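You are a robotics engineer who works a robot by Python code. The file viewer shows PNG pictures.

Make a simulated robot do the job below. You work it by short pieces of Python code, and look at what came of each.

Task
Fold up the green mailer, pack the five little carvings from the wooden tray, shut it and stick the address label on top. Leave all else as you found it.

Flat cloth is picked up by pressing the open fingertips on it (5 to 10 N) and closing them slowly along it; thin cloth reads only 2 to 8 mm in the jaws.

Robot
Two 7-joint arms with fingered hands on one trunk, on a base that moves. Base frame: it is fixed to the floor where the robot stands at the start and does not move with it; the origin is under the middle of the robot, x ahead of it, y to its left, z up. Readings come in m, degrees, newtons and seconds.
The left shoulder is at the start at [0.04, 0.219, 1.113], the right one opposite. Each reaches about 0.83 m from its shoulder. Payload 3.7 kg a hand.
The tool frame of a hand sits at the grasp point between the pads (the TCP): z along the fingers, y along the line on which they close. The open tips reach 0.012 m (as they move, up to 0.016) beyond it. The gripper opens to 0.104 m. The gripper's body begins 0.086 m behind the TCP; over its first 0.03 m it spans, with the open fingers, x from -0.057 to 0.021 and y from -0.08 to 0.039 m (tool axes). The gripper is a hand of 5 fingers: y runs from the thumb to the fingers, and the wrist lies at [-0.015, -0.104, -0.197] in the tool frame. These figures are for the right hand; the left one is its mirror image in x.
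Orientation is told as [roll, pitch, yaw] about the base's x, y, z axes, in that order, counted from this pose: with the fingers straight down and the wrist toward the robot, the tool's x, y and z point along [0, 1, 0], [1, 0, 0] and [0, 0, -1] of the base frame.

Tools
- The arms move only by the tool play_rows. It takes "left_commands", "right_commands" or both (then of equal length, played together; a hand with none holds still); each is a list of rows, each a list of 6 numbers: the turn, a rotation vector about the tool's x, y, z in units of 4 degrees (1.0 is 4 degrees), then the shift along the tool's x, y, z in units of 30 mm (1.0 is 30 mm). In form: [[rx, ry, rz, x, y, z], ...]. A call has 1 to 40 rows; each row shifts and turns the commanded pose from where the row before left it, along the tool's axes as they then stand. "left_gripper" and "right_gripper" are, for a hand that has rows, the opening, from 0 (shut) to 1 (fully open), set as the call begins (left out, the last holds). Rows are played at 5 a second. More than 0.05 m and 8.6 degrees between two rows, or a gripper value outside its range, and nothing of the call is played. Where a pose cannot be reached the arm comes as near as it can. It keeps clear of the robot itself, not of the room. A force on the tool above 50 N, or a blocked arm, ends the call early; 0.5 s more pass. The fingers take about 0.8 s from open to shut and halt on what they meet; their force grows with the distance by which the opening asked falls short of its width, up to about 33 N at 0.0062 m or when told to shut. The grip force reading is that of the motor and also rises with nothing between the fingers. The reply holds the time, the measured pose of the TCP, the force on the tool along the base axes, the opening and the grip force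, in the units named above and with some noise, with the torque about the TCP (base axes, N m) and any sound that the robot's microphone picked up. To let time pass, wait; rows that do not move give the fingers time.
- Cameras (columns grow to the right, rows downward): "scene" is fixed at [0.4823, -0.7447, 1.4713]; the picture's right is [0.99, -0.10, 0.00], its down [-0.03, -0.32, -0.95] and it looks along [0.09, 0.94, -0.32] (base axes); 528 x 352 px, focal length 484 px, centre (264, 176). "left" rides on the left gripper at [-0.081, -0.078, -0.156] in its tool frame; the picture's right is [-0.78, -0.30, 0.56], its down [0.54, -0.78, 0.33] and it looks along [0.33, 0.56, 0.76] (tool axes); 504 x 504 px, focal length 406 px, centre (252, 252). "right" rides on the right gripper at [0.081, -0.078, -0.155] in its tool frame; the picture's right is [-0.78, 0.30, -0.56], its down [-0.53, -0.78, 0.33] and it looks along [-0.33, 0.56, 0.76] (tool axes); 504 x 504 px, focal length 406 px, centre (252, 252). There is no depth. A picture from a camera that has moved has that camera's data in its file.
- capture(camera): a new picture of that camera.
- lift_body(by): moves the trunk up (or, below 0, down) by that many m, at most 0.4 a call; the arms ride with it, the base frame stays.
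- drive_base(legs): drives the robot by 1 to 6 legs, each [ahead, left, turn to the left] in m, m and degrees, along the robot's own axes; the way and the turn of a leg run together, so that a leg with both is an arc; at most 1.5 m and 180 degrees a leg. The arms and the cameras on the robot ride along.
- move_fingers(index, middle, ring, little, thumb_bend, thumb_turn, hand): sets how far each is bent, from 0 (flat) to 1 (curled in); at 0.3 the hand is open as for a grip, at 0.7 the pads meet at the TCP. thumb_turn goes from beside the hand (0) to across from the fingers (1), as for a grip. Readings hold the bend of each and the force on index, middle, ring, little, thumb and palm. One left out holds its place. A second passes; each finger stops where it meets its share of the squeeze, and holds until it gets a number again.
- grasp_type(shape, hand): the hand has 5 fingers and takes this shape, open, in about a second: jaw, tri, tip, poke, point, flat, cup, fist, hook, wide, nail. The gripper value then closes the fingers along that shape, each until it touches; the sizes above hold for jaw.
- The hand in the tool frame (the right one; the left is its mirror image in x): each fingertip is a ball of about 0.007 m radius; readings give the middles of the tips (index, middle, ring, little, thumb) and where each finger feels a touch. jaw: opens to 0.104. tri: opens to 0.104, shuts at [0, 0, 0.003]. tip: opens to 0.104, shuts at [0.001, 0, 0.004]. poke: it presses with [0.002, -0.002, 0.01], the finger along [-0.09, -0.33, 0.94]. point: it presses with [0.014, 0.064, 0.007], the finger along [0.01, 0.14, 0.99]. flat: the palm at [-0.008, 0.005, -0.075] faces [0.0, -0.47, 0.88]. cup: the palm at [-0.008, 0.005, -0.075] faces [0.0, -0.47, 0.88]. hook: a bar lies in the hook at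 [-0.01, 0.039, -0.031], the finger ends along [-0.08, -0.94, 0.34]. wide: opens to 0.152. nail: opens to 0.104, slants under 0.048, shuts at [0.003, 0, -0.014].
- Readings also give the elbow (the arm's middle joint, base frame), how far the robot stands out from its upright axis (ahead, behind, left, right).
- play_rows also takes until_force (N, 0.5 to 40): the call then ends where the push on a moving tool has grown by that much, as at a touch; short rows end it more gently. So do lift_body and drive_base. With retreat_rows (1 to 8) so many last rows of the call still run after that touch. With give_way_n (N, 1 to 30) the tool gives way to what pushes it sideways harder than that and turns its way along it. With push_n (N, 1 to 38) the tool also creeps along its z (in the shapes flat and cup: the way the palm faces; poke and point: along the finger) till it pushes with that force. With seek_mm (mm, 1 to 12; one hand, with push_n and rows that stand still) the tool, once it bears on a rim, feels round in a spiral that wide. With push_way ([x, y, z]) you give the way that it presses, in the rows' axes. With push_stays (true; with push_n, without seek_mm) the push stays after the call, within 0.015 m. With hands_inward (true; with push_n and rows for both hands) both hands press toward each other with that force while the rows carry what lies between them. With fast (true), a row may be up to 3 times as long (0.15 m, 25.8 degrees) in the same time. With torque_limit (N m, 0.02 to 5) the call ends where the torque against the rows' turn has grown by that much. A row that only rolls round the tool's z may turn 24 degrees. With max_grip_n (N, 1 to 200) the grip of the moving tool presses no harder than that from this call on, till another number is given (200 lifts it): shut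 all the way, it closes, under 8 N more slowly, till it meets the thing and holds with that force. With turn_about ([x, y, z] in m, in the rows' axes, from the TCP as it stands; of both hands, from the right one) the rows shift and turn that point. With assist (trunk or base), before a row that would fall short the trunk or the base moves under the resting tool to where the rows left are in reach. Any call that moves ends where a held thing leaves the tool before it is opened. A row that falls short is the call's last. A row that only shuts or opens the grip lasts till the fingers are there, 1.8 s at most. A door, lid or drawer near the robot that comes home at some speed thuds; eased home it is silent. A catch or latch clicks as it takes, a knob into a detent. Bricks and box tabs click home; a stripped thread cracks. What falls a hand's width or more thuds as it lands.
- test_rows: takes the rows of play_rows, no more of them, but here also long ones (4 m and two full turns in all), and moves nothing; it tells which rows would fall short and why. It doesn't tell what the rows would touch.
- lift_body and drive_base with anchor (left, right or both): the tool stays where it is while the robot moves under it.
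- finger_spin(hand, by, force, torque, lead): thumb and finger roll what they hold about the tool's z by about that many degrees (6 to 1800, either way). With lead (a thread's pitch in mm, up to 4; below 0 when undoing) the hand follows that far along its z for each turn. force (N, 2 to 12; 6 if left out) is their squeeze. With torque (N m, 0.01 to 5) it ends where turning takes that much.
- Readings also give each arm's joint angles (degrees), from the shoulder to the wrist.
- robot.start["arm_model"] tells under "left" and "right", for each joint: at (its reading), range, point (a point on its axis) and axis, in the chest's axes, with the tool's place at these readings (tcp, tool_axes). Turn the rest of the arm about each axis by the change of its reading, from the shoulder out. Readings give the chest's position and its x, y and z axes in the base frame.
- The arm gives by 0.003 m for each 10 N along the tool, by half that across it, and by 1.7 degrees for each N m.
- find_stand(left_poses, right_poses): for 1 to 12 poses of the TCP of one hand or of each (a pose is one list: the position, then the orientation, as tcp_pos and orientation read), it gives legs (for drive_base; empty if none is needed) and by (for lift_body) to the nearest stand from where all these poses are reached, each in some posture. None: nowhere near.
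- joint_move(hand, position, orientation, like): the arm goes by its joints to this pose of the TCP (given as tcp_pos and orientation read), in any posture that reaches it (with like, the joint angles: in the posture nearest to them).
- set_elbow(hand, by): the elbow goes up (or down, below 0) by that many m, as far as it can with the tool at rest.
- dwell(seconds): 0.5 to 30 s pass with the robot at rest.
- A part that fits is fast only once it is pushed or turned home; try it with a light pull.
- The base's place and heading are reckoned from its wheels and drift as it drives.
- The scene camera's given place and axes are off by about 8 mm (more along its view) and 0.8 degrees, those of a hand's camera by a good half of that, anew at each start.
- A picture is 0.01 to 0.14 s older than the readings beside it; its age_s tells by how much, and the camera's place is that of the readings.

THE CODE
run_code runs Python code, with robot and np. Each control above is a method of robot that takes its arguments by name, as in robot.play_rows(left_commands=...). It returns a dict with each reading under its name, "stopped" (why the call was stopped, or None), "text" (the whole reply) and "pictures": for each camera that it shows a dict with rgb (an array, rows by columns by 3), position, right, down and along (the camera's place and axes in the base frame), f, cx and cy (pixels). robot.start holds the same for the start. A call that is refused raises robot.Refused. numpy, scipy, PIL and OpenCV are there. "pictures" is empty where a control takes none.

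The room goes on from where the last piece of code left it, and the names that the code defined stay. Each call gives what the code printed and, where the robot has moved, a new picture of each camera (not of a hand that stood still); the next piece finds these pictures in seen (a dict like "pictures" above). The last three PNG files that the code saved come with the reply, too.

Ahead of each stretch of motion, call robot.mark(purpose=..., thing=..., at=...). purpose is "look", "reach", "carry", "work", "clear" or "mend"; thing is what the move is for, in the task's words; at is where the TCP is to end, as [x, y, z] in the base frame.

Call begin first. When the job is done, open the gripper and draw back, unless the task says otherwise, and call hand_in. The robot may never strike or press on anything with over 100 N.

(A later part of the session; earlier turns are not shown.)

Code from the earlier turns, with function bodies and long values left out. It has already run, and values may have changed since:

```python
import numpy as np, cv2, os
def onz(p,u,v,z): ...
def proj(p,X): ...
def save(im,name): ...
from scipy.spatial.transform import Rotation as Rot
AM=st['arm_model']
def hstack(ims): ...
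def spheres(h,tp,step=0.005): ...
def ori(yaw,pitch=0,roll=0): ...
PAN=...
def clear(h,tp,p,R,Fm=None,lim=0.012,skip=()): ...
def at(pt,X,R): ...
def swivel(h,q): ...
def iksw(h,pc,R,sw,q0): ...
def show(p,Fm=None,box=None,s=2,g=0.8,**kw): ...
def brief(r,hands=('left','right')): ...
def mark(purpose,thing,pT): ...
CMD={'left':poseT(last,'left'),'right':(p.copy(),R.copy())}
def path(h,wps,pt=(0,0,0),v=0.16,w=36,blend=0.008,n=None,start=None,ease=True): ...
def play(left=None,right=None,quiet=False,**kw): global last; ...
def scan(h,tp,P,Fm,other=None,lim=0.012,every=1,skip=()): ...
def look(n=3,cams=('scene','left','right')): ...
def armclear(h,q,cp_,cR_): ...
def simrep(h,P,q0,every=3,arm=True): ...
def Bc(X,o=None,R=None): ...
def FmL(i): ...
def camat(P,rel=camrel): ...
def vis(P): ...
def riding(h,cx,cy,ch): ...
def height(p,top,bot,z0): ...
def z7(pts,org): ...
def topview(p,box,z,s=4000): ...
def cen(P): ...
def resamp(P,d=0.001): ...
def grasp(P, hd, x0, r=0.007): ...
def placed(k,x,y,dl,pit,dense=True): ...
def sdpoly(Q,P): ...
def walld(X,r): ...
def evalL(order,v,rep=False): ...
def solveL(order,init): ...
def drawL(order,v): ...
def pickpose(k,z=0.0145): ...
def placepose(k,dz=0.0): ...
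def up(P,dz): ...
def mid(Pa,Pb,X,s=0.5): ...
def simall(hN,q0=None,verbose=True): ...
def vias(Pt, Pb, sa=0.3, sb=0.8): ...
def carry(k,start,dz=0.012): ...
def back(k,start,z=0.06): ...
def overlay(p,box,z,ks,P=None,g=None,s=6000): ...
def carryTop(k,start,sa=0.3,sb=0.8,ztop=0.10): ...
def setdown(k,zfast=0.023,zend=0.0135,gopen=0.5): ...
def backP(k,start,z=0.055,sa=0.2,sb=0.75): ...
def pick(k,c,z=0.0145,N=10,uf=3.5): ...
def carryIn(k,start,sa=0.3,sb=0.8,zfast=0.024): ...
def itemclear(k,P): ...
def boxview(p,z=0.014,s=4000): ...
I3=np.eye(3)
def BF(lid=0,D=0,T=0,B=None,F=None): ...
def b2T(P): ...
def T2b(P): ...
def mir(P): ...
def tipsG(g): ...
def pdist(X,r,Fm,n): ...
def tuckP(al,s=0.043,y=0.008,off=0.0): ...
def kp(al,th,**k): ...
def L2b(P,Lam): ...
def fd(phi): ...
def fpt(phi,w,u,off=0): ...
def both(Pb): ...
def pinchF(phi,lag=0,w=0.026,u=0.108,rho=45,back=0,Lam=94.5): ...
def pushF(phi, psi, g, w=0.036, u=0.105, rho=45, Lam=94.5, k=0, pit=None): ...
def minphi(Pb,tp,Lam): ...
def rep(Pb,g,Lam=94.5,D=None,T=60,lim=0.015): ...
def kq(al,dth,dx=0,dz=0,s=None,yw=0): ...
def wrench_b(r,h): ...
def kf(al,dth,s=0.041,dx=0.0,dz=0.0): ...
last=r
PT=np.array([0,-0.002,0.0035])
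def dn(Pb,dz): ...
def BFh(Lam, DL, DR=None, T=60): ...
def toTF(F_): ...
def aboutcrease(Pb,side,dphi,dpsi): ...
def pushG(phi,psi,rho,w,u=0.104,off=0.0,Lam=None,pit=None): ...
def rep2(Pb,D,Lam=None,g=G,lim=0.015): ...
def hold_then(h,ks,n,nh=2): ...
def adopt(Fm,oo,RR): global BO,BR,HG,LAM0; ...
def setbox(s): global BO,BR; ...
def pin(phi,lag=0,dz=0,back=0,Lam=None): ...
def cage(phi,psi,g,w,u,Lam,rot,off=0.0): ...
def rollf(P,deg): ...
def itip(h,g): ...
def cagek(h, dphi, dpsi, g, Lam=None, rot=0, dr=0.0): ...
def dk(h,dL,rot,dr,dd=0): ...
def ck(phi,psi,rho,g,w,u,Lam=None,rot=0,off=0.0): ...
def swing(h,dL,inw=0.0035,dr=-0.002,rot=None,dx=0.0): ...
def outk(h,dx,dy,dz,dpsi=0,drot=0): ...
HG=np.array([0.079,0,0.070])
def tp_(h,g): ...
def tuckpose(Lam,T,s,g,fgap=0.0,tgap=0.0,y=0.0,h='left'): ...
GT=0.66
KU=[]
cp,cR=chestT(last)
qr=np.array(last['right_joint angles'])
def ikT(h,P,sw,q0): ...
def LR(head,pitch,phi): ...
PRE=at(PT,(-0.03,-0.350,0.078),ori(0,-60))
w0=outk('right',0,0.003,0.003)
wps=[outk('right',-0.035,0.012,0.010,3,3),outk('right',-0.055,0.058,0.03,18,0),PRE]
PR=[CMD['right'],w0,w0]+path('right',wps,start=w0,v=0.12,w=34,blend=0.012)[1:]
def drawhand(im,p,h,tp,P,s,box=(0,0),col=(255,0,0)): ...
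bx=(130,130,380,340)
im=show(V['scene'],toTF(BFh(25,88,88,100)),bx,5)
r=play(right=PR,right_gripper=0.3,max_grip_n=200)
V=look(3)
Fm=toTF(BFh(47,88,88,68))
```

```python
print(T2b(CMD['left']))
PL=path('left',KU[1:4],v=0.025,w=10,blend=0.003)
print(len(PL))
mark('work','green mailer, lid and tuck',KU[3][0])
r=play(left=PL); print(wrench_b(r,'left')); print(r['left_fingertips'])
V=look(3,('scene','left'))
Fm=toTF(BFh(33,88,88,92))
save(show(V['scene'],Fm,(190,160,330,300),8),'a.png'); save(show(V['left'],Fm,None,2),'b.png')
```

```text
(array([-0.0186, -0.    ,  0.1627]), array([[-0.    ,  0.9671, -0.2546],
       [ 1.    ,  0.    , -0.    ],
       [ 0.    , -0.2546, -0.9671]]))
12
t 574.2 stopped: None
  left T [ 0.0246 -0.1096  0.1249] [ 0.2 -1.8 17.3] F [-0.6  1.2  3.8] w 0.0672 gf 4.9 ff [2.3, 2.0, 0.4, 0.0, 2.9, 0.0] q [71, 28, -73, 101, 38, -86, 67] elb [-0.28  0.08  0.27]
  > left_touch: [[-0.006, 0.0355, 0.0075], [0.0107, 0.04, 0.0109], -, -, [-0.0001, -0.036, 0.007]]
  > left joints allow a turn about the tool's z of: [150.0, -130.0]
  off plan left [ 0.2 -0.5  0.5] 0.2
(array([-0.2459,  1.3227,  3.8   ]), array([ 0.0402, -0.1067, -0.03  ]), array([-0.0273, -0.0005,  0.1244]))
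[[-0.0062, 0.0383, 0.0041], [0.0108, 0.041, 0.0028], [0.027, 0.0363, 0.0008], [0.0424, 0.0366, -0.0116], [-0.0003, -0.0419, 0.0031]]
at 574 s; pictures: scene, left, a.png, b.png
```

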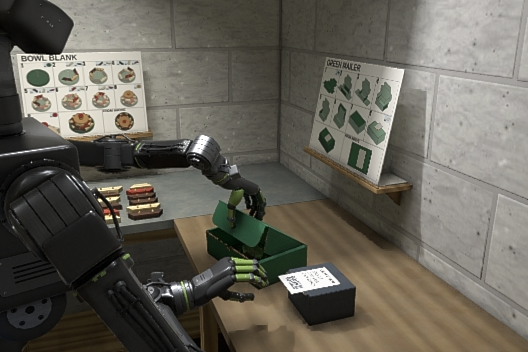

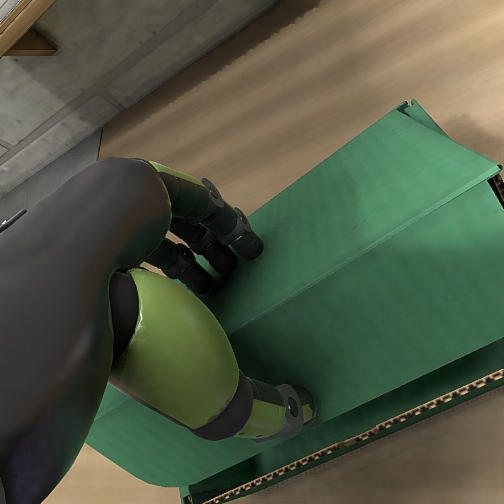

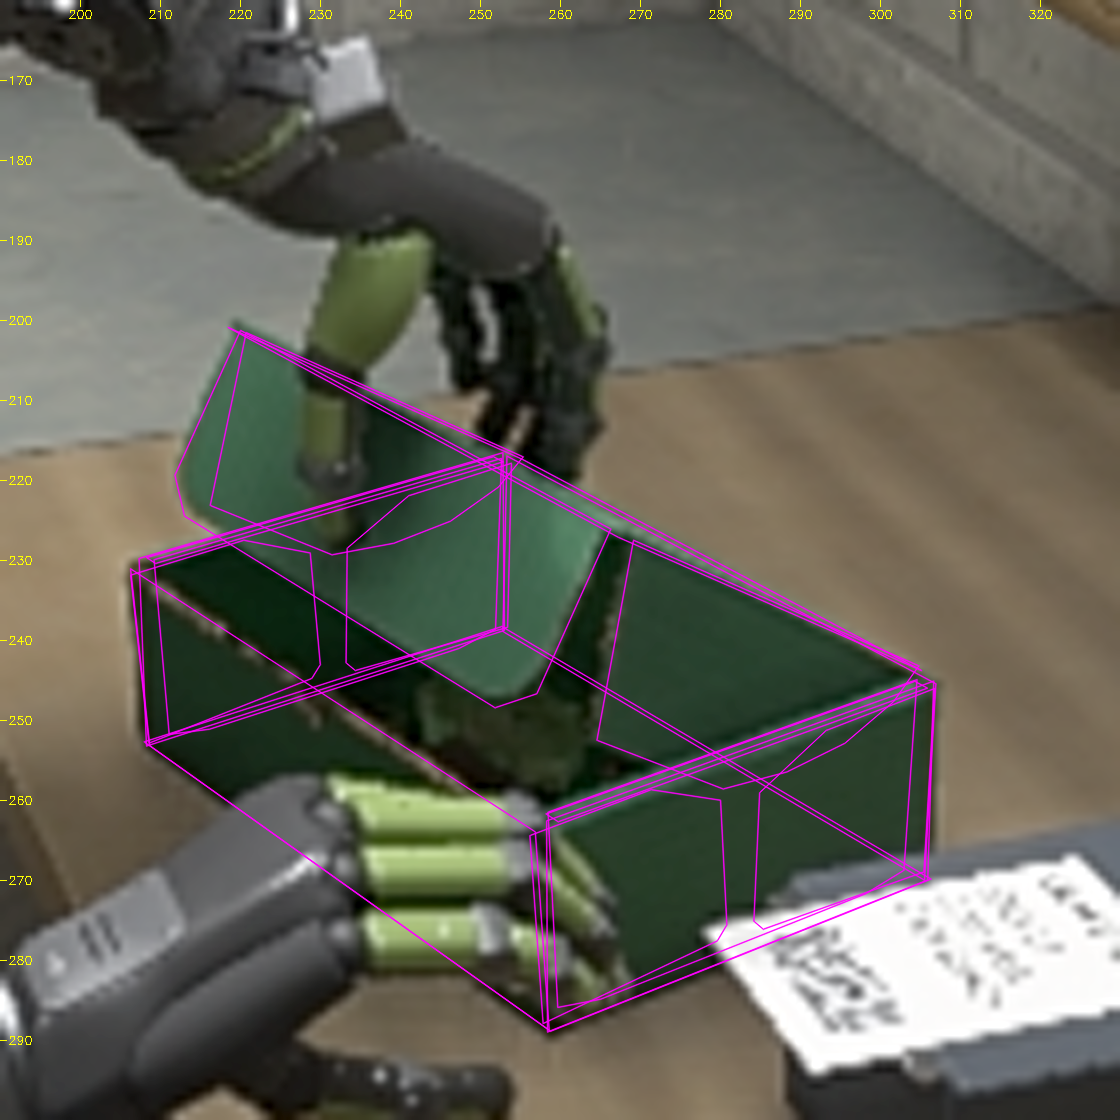

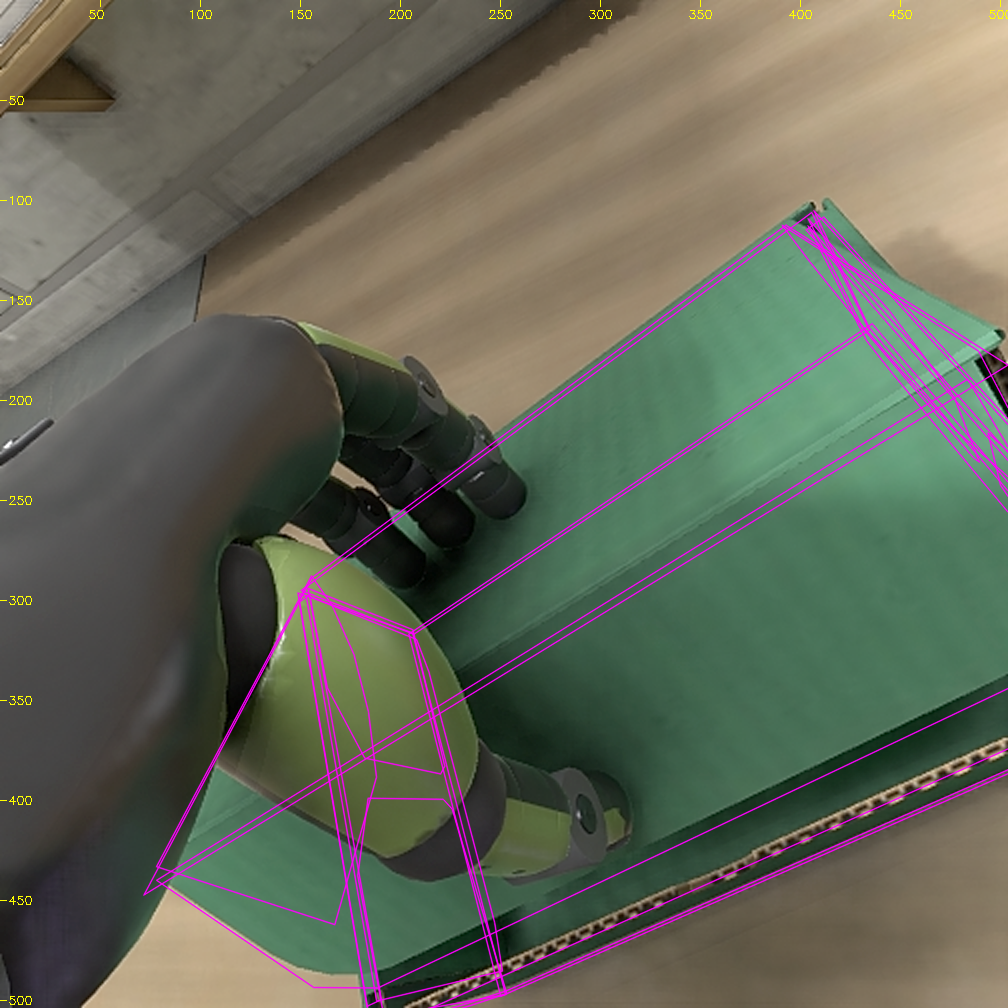

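```python
Kend=((KU[6][0]+KU[7][0])/2,KU[6][1])
PL=path('left',KU[4:7]+[Kend],v=0.02,w=8,blend=0.003)
print(len(PL))
mark('work','green mailer, lid and tuck',Kend[0])
r=play(left=PL,until_force=10); print(wrench_b(r,'left')); print(r['left_fingertips'])
V=look(3,('scene','left'))
Fm=toTF(BFh(20,88,88,100))
save(show(V['scene'],Fm,(190,160,330,300),8),'a.png'); save(show(V['left'],None,None,2),'b.png')
```

```text
10
t 576.3 stopped: None
  left T [ 0.0222 -0.1106  0.1004] [ 0.1 -9.9 17.2] F [-2.9 -0.1  5.7] w 0.0673 gf 5.3 ff [2.5, 4.5, 0.7, 0.1, 3.7, 0.0] q [66, 30, -76, 106, 26, -82, 73] elb [-0.3   0.09  0.25]
  > left_touch: [[-0.0066, 0.0364, 0.0089], [0.0111, 0.0411, 0.0119], [0.0298, 0.0356, 0.0084], -, [0.0, -0.0366, 0.0052]]
  > left joints allow a turn about the tool's z of: [210.0, -120.0]
  off plan left [-0.4 -0.9  2.6] 0.6
(array([-2.806 ,  0.7787,  5.7   ]), array([ 0.0696, -0.2887,  0.06  ]), array([-0.0299, -0.0008,  0.0999]))
[[-0.0062, 0.0383, 0.0041], [0.0111, 0.0413, 0.0042], [0.027, 0.0352, 0.001], [0.0424, 0.0366, -0.0116], [-0.0003, -0.0419, 0.0031]]
at 576 s; pictures: scene, left, a.png, b.png
```

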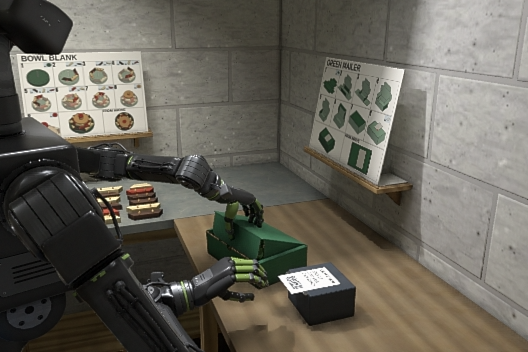

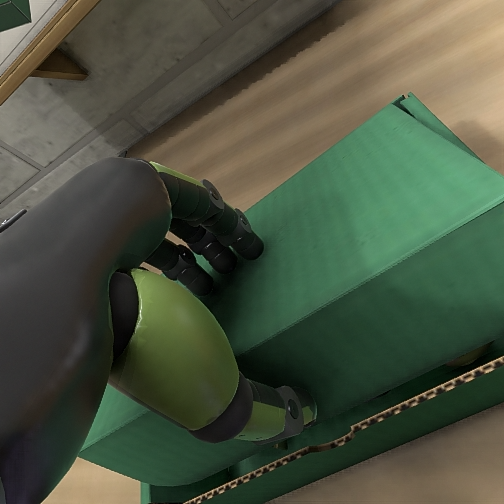

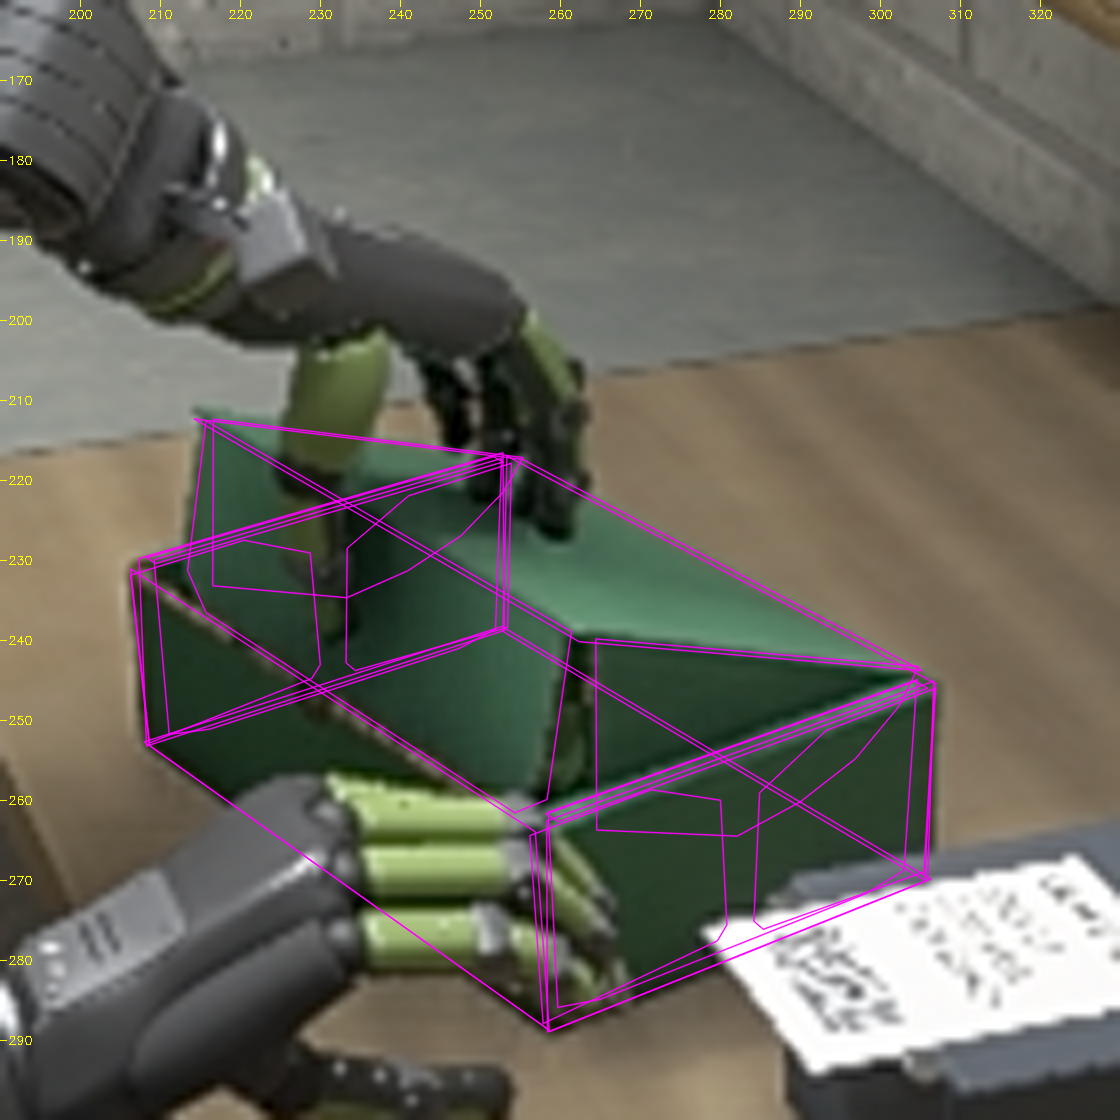

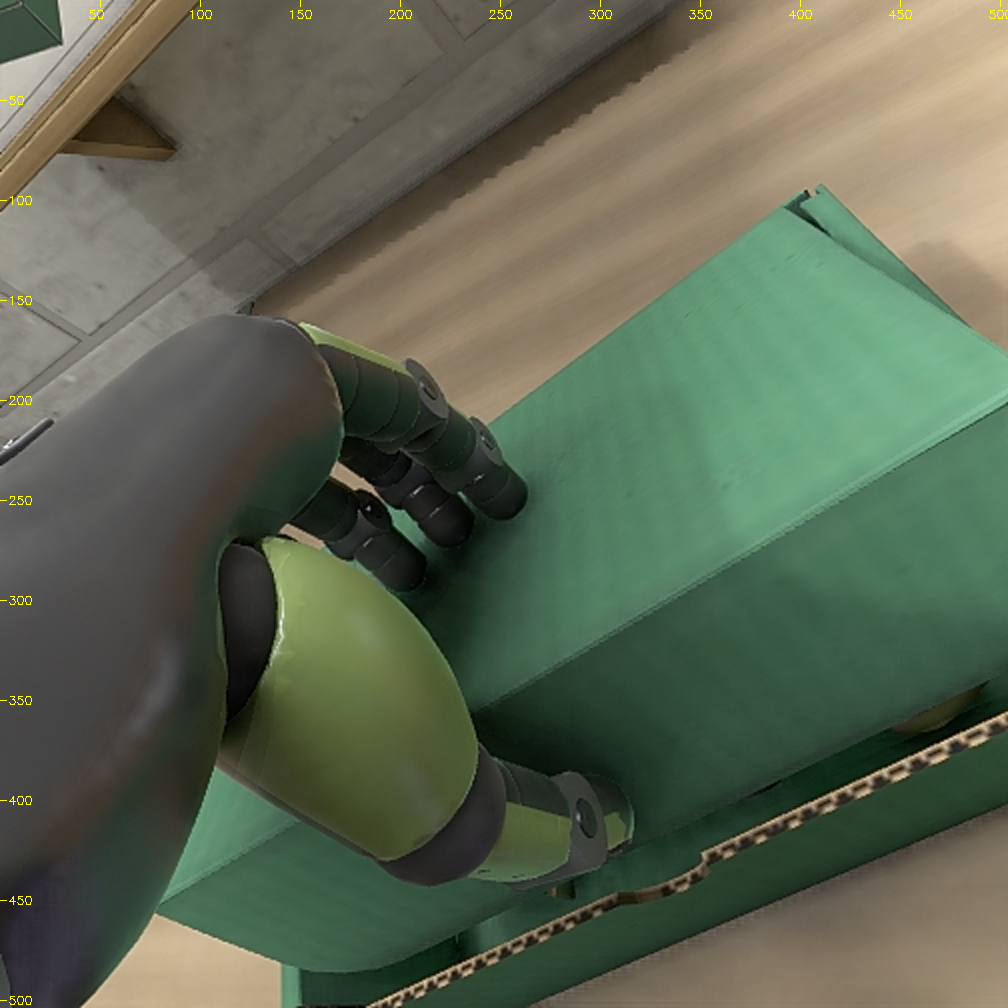

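```python
p=V['left']
for uv in [(447,363),(470,362),(490,346),(285,447),(275,443),(385,394)]:
    for z in (0.005,0.015,0.025):
        X=onz(p,uv[0],uv[1],z); print(uv,z,np.round(T2b((X,I3))[0],4))
for uv in [(230,491),(300,455),(360,428),(480,368),(500,360)]:
    X=onz(p,uv[0],uv[1],0.070); print('wall',uv,np.round(T2b((X,I3))[0],4))
save(show(p,None,(230,320,504,504),5,0.55),'a.png')
print(T2b((np.array(p['position']),I3))[0])
```

```text
(447, 363) 0.005 [-0.0496 -0.053   0.0045]
(447, 363) 0.015 [-0.0532 -0.0541  0.0145]
(447, 363) 0.025 [-0.0568 -0.0551  0.0245]
(470, 362) 0.005 [-0.0542 -0.0633  0.0045]
(470, 362) 0.015 [-0.0576 -0.064   0.0145]
(470, 362) 0.025 [-0.061  -0.0646  0.0245]
(490, 346) 0.005 [-0.0513 -0.076   0.0045]
(490, 346) 0.015 [-0.0548 -0.0761  0.0145]
(490, 346) 0.025 [-0.0584 -0.0762  0.0245]
(285, 447) 0.005 [-0.0527  0.058   0.0045]
(285, 447) 0.015 [-0.0562  0.0522  0.0145]
(285, 447) 0.025 [-0.0597  0.0464  0.0245]
(275, 443) 0.005 [-0.0478  0.0644  0.0045]
(275, 443) 0.015 [-0.0515  0.0584  0.0145]
(275, 443) 0.025 [-0.0552  0.0523  0.0245]
(385, 394) 0.005 [-0.0501 -0.0146  0.0045]
(385, 394) 0.015 [-0.0537 -0.0173  0.0145]
(385, 394) 0.025 [-0.0573 -0.02    0.0245]
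wall (230, 491) [-0.0826  0.0551  0.0695]
wall (300, 455) [-0.0811  0.0139  0.0695]
wall (360, 428) [-0.0814 -0.0167  0.0695]
wall (480, 368) [-0.0799 -0.0693  0.0695]
wall (500, 360) [-0.0803 -0.0767  0.0695]
[-0.1346 -0.0782  0.2395]
at 576 s; pictures: a.png
```

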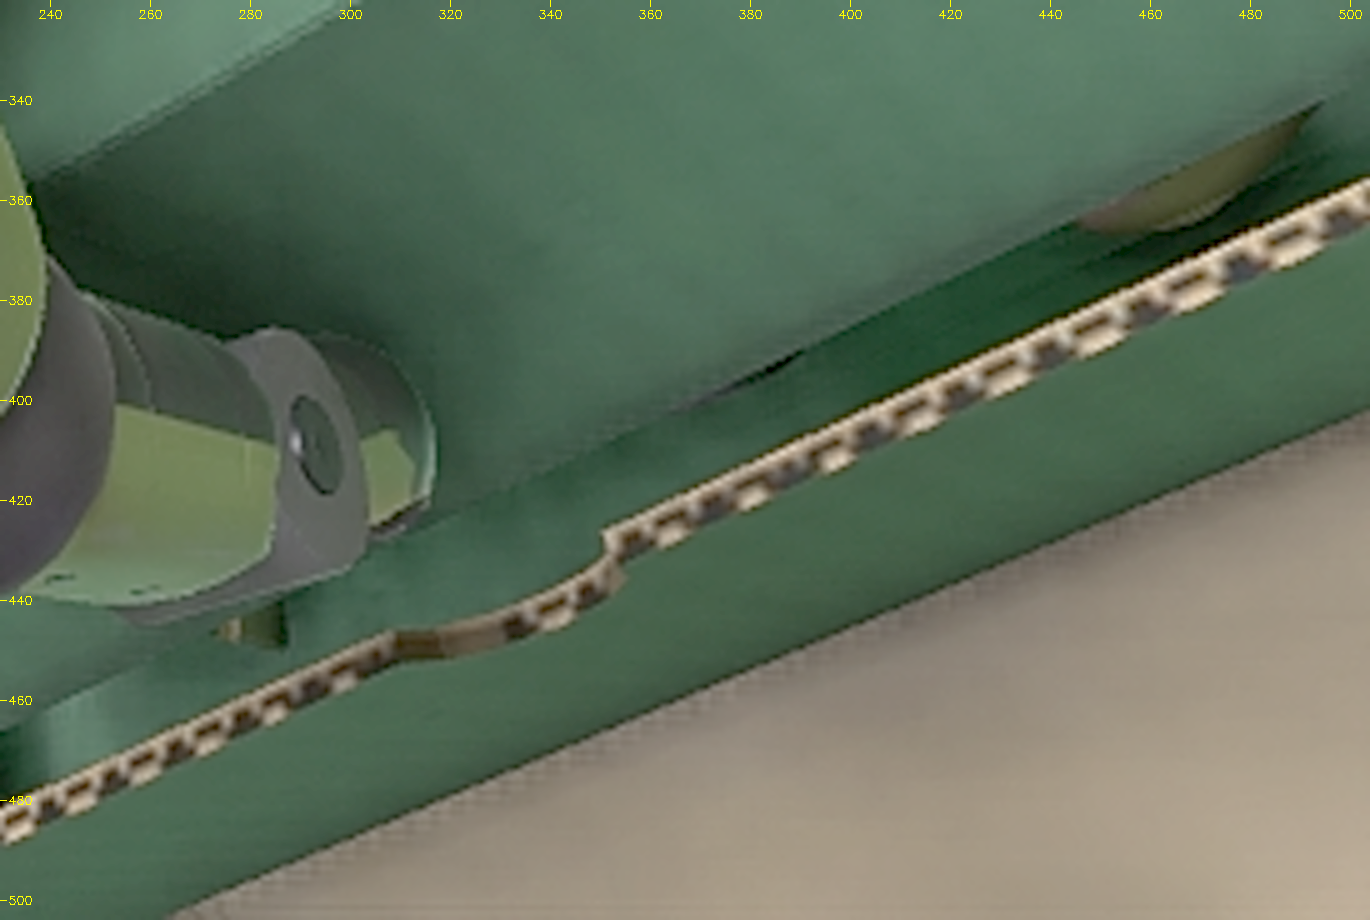

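```python
def lidpose(Lam,r_,pitch,g,y=0.0,gap=0.0,h='left',head=0):
    L=np.radians(Lam); dl=np.array([-np.cos(L),0,np.sin(L)]); nl=np.array([np.sin(L),0,np.cos(L)])
    t=tp_(h,g)[1].copy(); t[0]=0
    return b2T(at(t,HG+r_*dl+(0.0085+gap)*nl+[0,y,0],ori(head,pitch)))
G2=0.76
KB=[lidpose(16,0.0748,-8,G2),lidpose(10,0.0748,-4.5,G2),lidpose(4,0.0748,0,G2),lidpose(-2,0.0748,4,G2)]
for k in [CMD['left']]+KB: b=T2b(k); print(np.round(b[0],4),'thumb',np.round(b[0]+b[1]@tp_('left',G2)[4],4))
PL=path('left',KB,v=0.02,w=9,blend=0.003); print(len(PL))
ql=np.array(last['left_joint angles']); Q=simrep('left',PL,ql)
scan('left',tp_('left',G2),PL,None,other=(tipsG(0.3),CMD['right']),lim=0.02)
```

```text
[-0.0293 -0.      0.0974] thumb [-0.0757 -0.      0.0867]
[-0.0372  0.      0.0963] thumb [-0.0838 -0.      0.0867]
[-0.0399 -0.      0.0917] thumb [-0.087 -0.     0.085]
[-0.0415  0.      0.0877] thumb [-0.0891  0.      0.0847]
[-0.0422  0.      0.0831] thumb [-0.0898  0.      0.0834]
12
   0 [66, 30, -76, 106, 26, -82, 73] m 33 err 3 ('table', 218, array([-0.29,  0.09,  0.25]))
   3 [66, 31, -76, 106, 28, -83, 73] m 32 err 0 ('table', 220, array([-0.3 ,  0.09,  0.25]))
   6 [66, 30, -75, 104, 33, -83, 70] m 32 err 0 ('table', 223, array([-0.29,  0.09,  0.25]))
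   9 [67, 29, -74, 100, 39, -84, 67] m 31 err 0 ('table', 224, array([-0.29,  0.09,  0.25]))
   11 [67, 28, -74, 99, 41, -84, 66] m 31 err 0 ('table', 224, array([-0.28,  0.08,  0.26]))
at 576 s; pictures: none, as the robot has not moved
```

```python
mark('work','green mailer, lid',KB[-1][0])
r=play(left=PL+[PL[-1]]*2,left_gripper=G2,until_force=12); print(wrench_b(r,'left')); print(r['left_fingertips'])
V=look(3,('scene','left'))
Fm=toTF(BFh(0,88,88,85))
save(show(V['scene'],None,(190,160,330,300),8),'a.png'); save(show(V['left'],None,None,2),'b.png')
```

```text
t 579.0 stopped: None
  left T [ 0.0117 -0.1144  0.0849] [ 0.2  3.4 17.5] F [1.  0.9 3.5] w 0.0773 gf 0.0 ff [0.1, 3.3, 0.1, 0.1, 0.1, 0.1] q [67, 28, -73, 99, 40, -85, 67] elb [-0.29  0.08  0.26]
  > left_mean force: [1.63, 0.55, 2.74]
  > left_touch: [-, [0.0083, 0.0461, 0.0116], -, -, -]
  > right_mean force: [0.06, -0.02, 0.26]
  > left joints allow a turn about the tool's z of: [140.0, -120.0]
  off plan left [ 1.4 -0.8  1.3] 0.7
(array([1.2565, 0.5209, 3.5   ]), array([ 0.0103, -0.1939,  0.03  ]), array([-0.041 , -0.0012,  0.0844]))
[[-0.0061, 0.0441, 0.0042], [0.0108, 0.0457, 0.0039], [0.0269, 0.0406, 0.0001], [0.0427, 0.0424, -0.0134], [0.0, -0.0478, 0.0031]]
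at 579 s; pictures: scene, left, a.png, b.png
```

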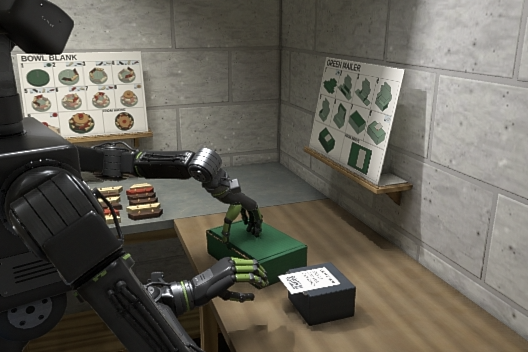

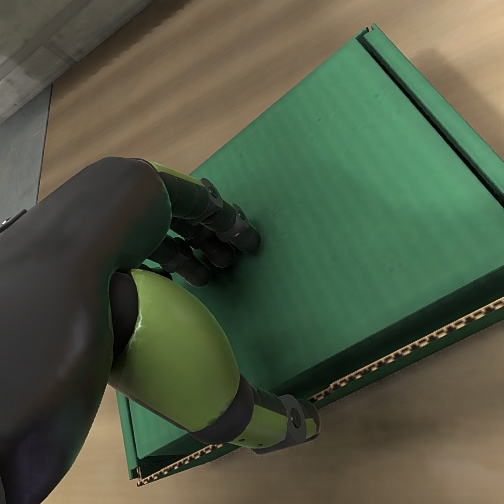

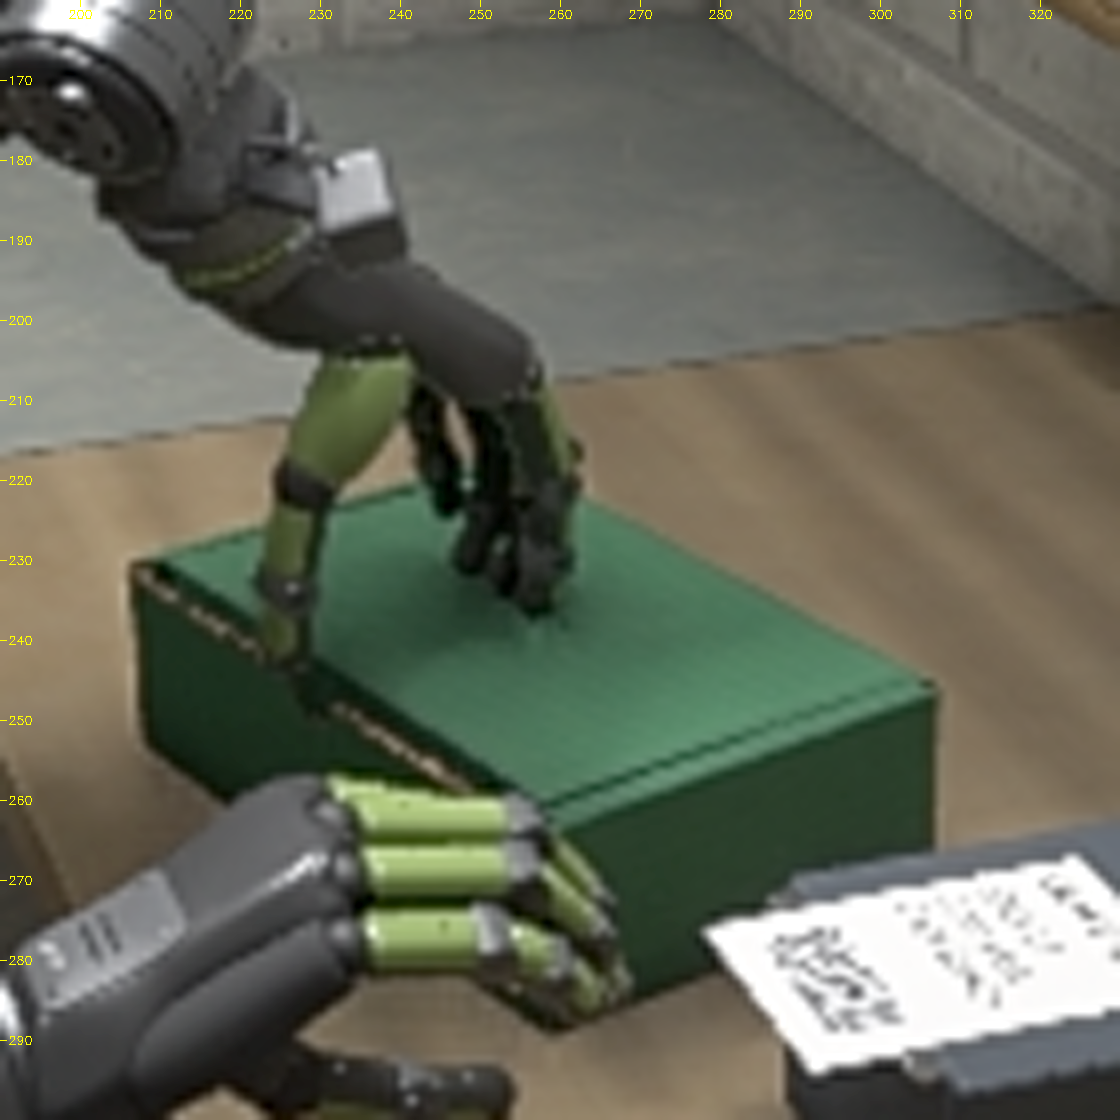

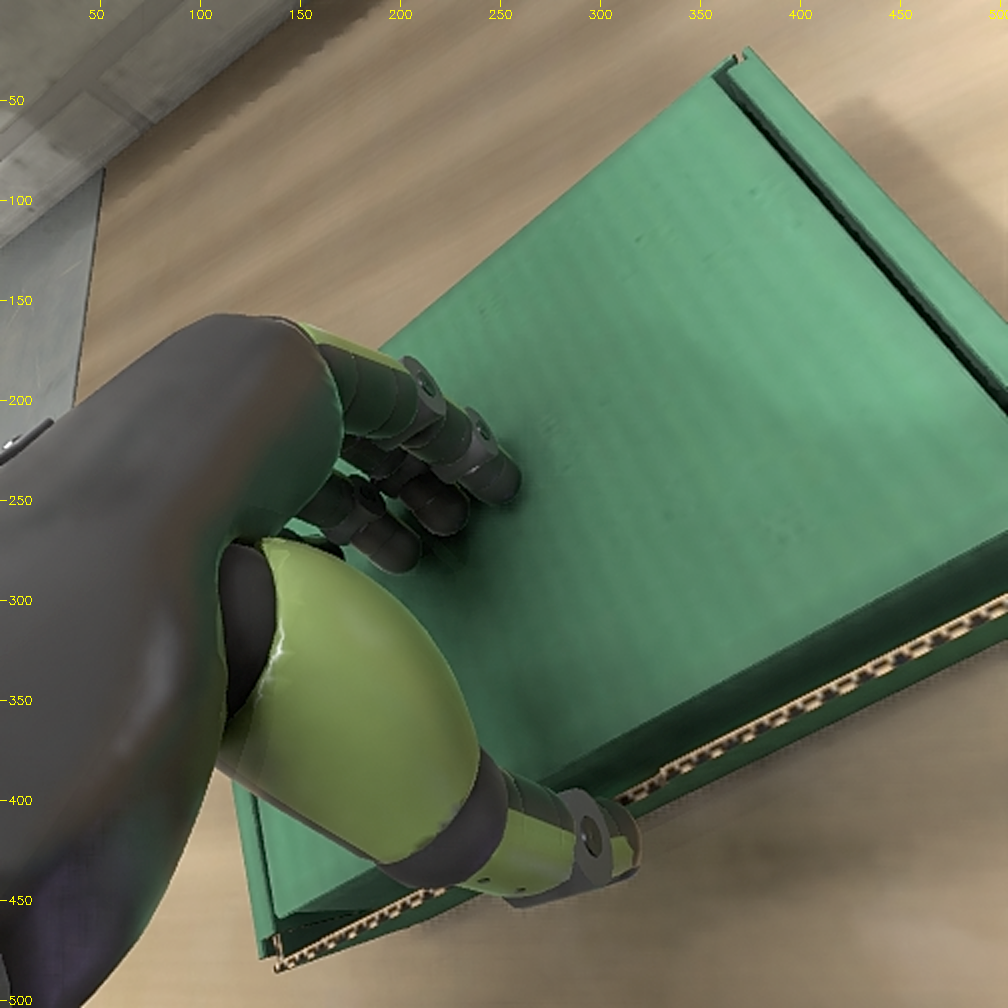

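```python
p=V['left']; s_=V['scene']
save(show(p,Fm,(100,380,260,504),6,0.6),'a.png'); save(show(p,Fm,(330,10,504,330),3,0.7),'b.png')
save(show(s_,Fm,(195,210,315,295),10,0.6),'c.png')
for uv in [(140,457),(300,381),(400,323),(500,270)]:
    print('crease',uv,np.round(T2b((onz(p,uv[0],uv[1],0.0715),I3))[0],4))
for uv in [(140,483),(215,447),(335,384),(500,303)]:
    print('wall',uv,np.round(T2b((onz(p,uv[0],uv[1],0.070),I3))[0],4))
for uv in [(200,168),(300,87),(355,38)]:
    print('hinge',uv,np.round(T2b((onz(p,uv[0],uv[1],0.071),I3))[0],4))
print(PAN['lid'],PAN['T'],PAN['DR'],PAN['F'])
```

```text
crease (140, 457) [-0.0667  0.1071  0.071 ]
crease (300, 381) [-0.0708  0.0012  0.071 ]
crease (400, 323) [-0.069  -0.0503  0.071 ]
crease (500, 270) [-0.0692 -0.0922  0.071 ]
wall (140, 483) [-0.0784  0.1121  0.0695]
wall (215, 447) [-0.0793  0.0578  0.0695]
wall (335, 384) [-0.0785 -0.0129  0.0695]
wall (500, 303) [-0.0794 -0.0854  0.0695]
hinge (200, 168) [0.0762 0.0097 0.0705]
hinge (300, 87) [ 0.0744 -0.0687  0.0705]
hinge (355, 38) [ 0.0763 -0.1066  0.0705]
('B', (0.145, 0), (0, -1), [(0.145, -0.1075), (0.29, -0.1075), (0.29, 0.1075), (0.145, 0.1075)]) ('lid', (0.29, 0), (0, -1), [(0.29, -0.102), (0.343, -0.102), (0.353, -0.088), (0.353, 0.088), (0.343, 0.102), (0.29, 0.102)]) ('lid', (0, -0.1075), (-1, 0), [(0.146, -0.1075), (0.15, -0.121), (0.163, -0.139), (0.182, -0.154), (0.205, -0.166), (0.263, -0.166), (0.283, -0.1075)]) ('base', (-0.076, 0), (0, 1), [(-0.144, -0.1155), (-0.076, -0.1155), (-0.076, 0.1155), (-0.144, 0.1155)])
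at 579 s; pictures: a.png, b.png, c.png
```

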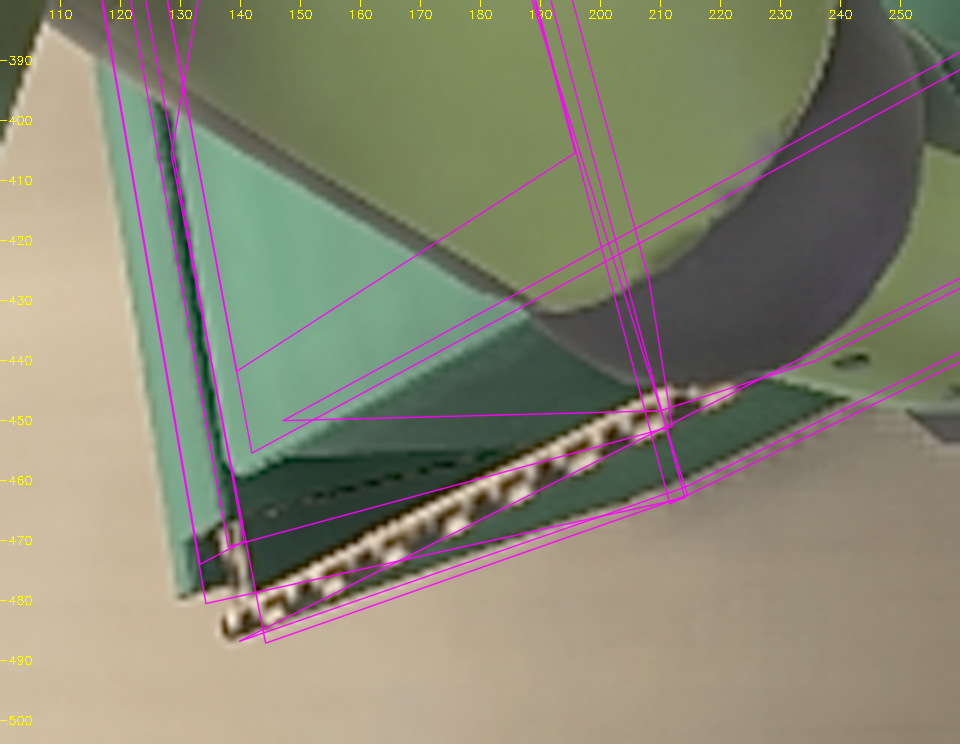

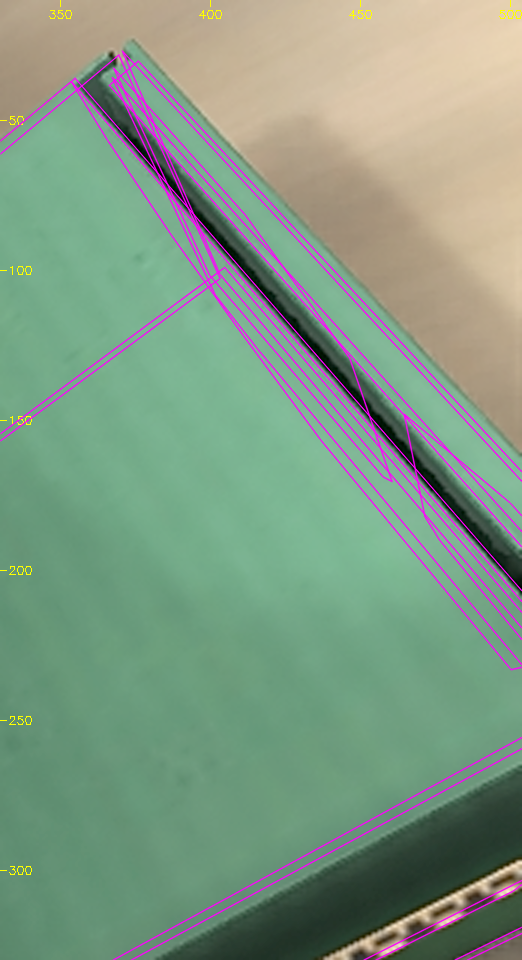

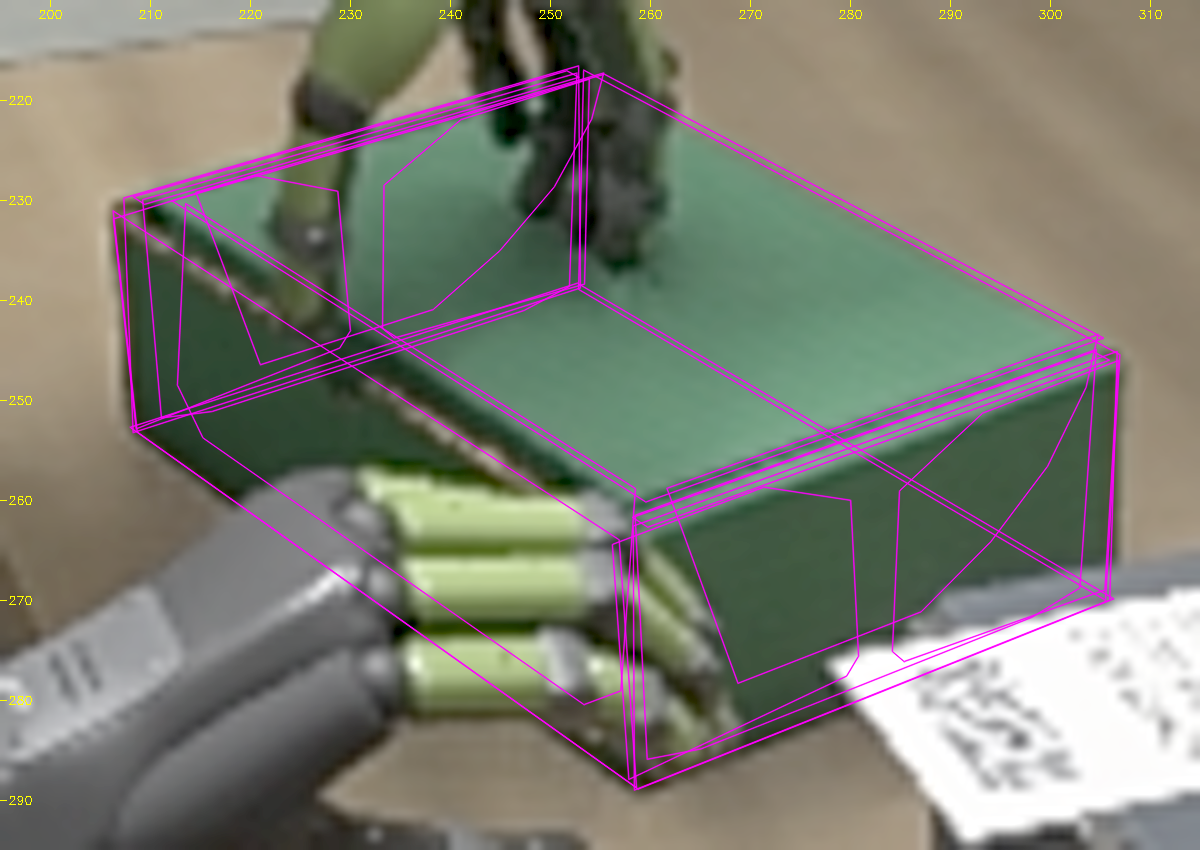

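```python
P0=CMD['left']; PL=[up(P0,-0.001*i) for i in range(0,8)]
mark('work','green mailer, lid',PL[-1][0])
r=play(left=PL+[PL[-1]]*2,until_force=6); print(wrench_b(r,'left')); print(r['left_fingertips'])
V=look(3,('scene','left'))
save(show(V['scene'],None,(195,210,315,295),10,0.6),'a.png'); save(show(V['left'],None,None,2),'b.png')
```

```text
t 581.1 stopped: stopped in row 8 (left hand): the force on the tool changed by as much as was asked; the commanded pose now lies on the row's line, as far along as the tool got
  left T [ 0.0117 -0.1134  0.0821] [-0.1  3.  17.6] F [-1.3 -0.6  2.1] w 0.0779 gf 0.0 ff [0.1, 1.9, 0.0, 0.0, 0.0, 0.0] q [66, 28, -74, 99, 39, -84, 67] elb [-0.28  0.08  0.25]
  > left_touch: [-, [0.0085, 0.0471, 0.0118], -, -, -]
  > left joints allow a turn about the tool's z of: [140.0, -120.0]
  > stopped in row 8 (left hand): the force on the tool changed by as much as was asked; the commanded pose now lies on the row's line, as far along as the tool got
  off plan left [1.5 0.2 5.5] 1.1
(array([-1.408 , -0.1937,  2.1   ]), array([ 0.0696, -0.0778,  0.05  ]), array([-0.0407, -0.0003,  0.0816]))
[[-0.0062, 0.0449, 0.0043], [0.0108, 0.0457, 0.0039], [0.0269, 0.0406, 0.0001], [0.0427, 0.0424, -0.0134], [0.0, -0.0478, 0.0031]]
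at 581 s; pictures: scene, left, a.png, b.png
```

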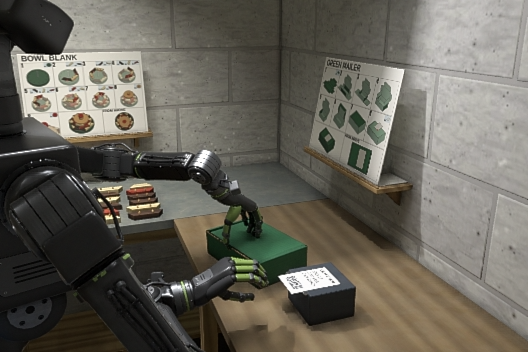

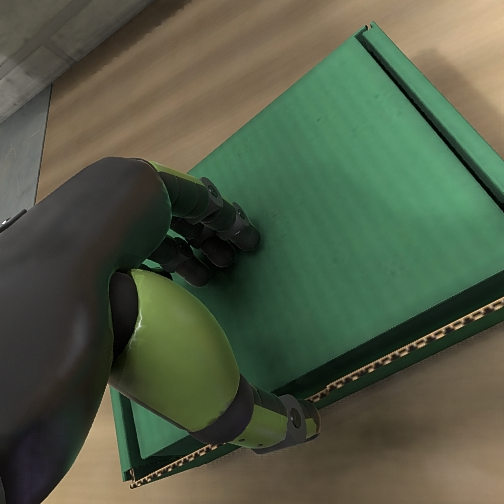

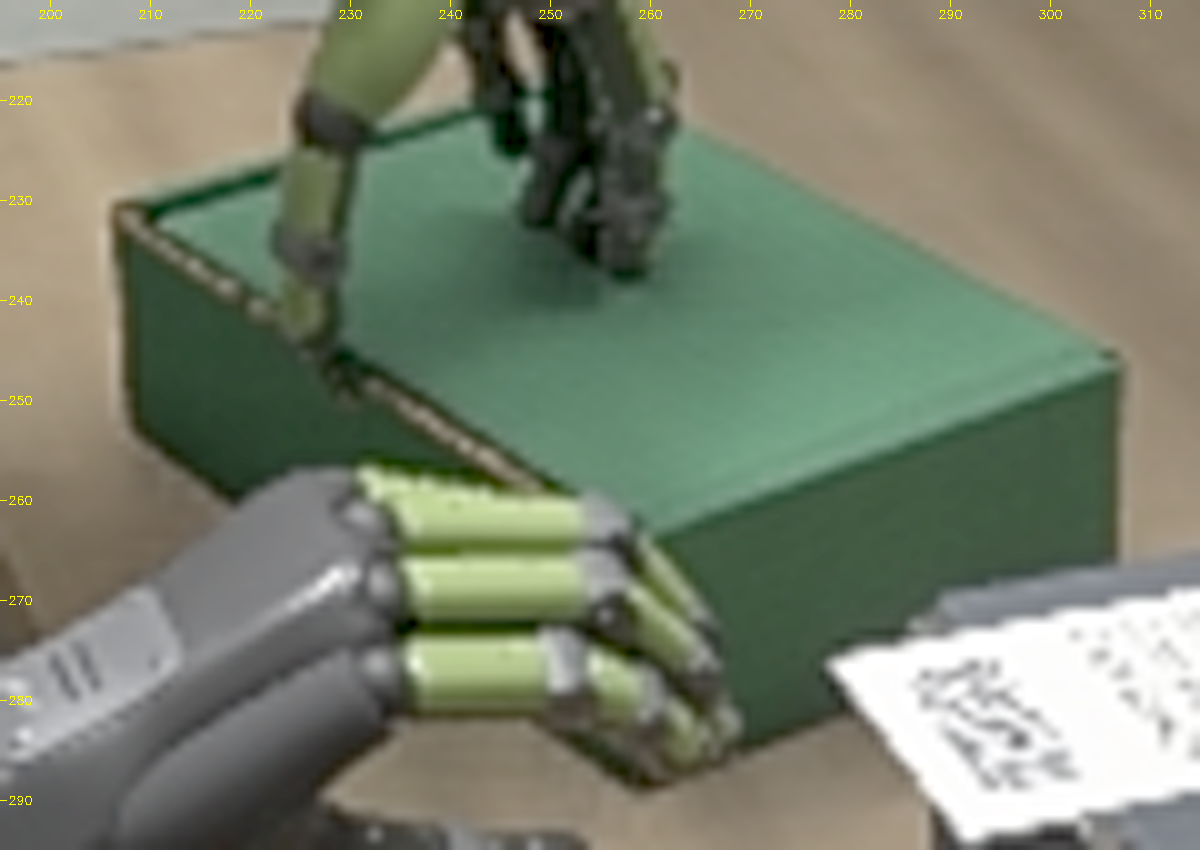

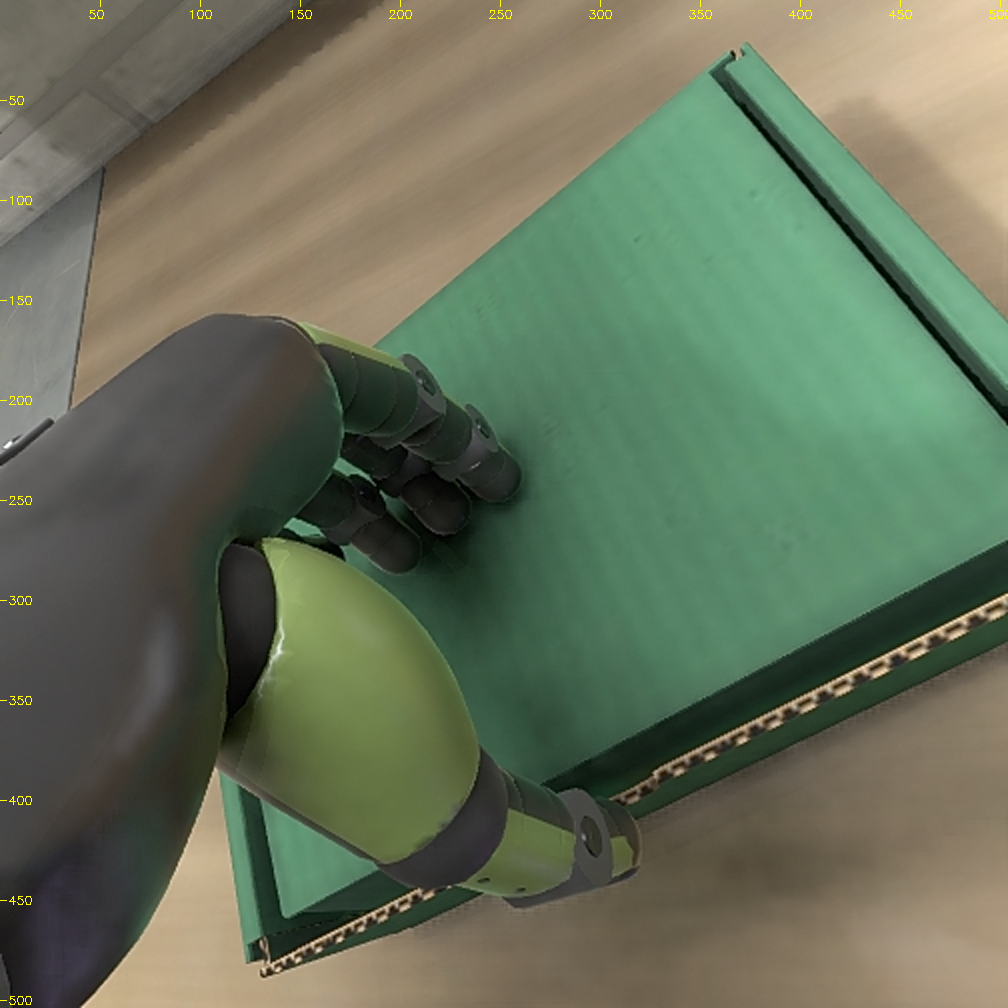

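```python
P0=CMD['left']; PL=[up(P0,0.0015*i) for i in range(0,7)]
mark('clear','green mailer, lid',PL[-1][0])
r=play(left=PL+[PL[-1]]*2); print(wrench_b(r,'left')); print(r['left_fingertips'])
V=look(3,('scene','left'))
save(show(V['scene'],None,(195,210,315,295),10,0.6),'a.png'); save(show(V['left'],None,None,2),'b.png')
```

```text
t 582.8 stopped: None
  left T [ 0.0116 -0.1143  0.0903] [ 0.   3.1 17.5] F [-0.2 -0.3  0. ] w 0.0788 gf 0.0 ff [0.1, 0.0, 0.1, 0.1, 0.0, 0.0] q [67, 28, -73, 99, 40, -85, 67] elb [-0.28  0.08  0.26]
  > left_mean force: [-0.52, -0.07, -0.35]
  > right_mean force: [0.11, -0.15, 0.05]
  > left joints allow a turn about the tool's z of: [140.0, -120.0]
  off plan left [-0.1 -0.9 -0.8] 0.2
(array([-0.2419, -0.2037,  0.    ]), array([ 0.0014, -0.036 , -0.02  ]), array([-0.0411, -0.0011,  0.0898]))
[[-0.0059, 0.0454, 0.0039], [0.0107, 0.0463, 0.0046], [0.027, 0.0472, 0.0016], [0.0421, 0.045, -0.0126], [0.0, -0.0478, 0.0031]]
at 583 s; pictures: scene, left, a.png, b.png
```

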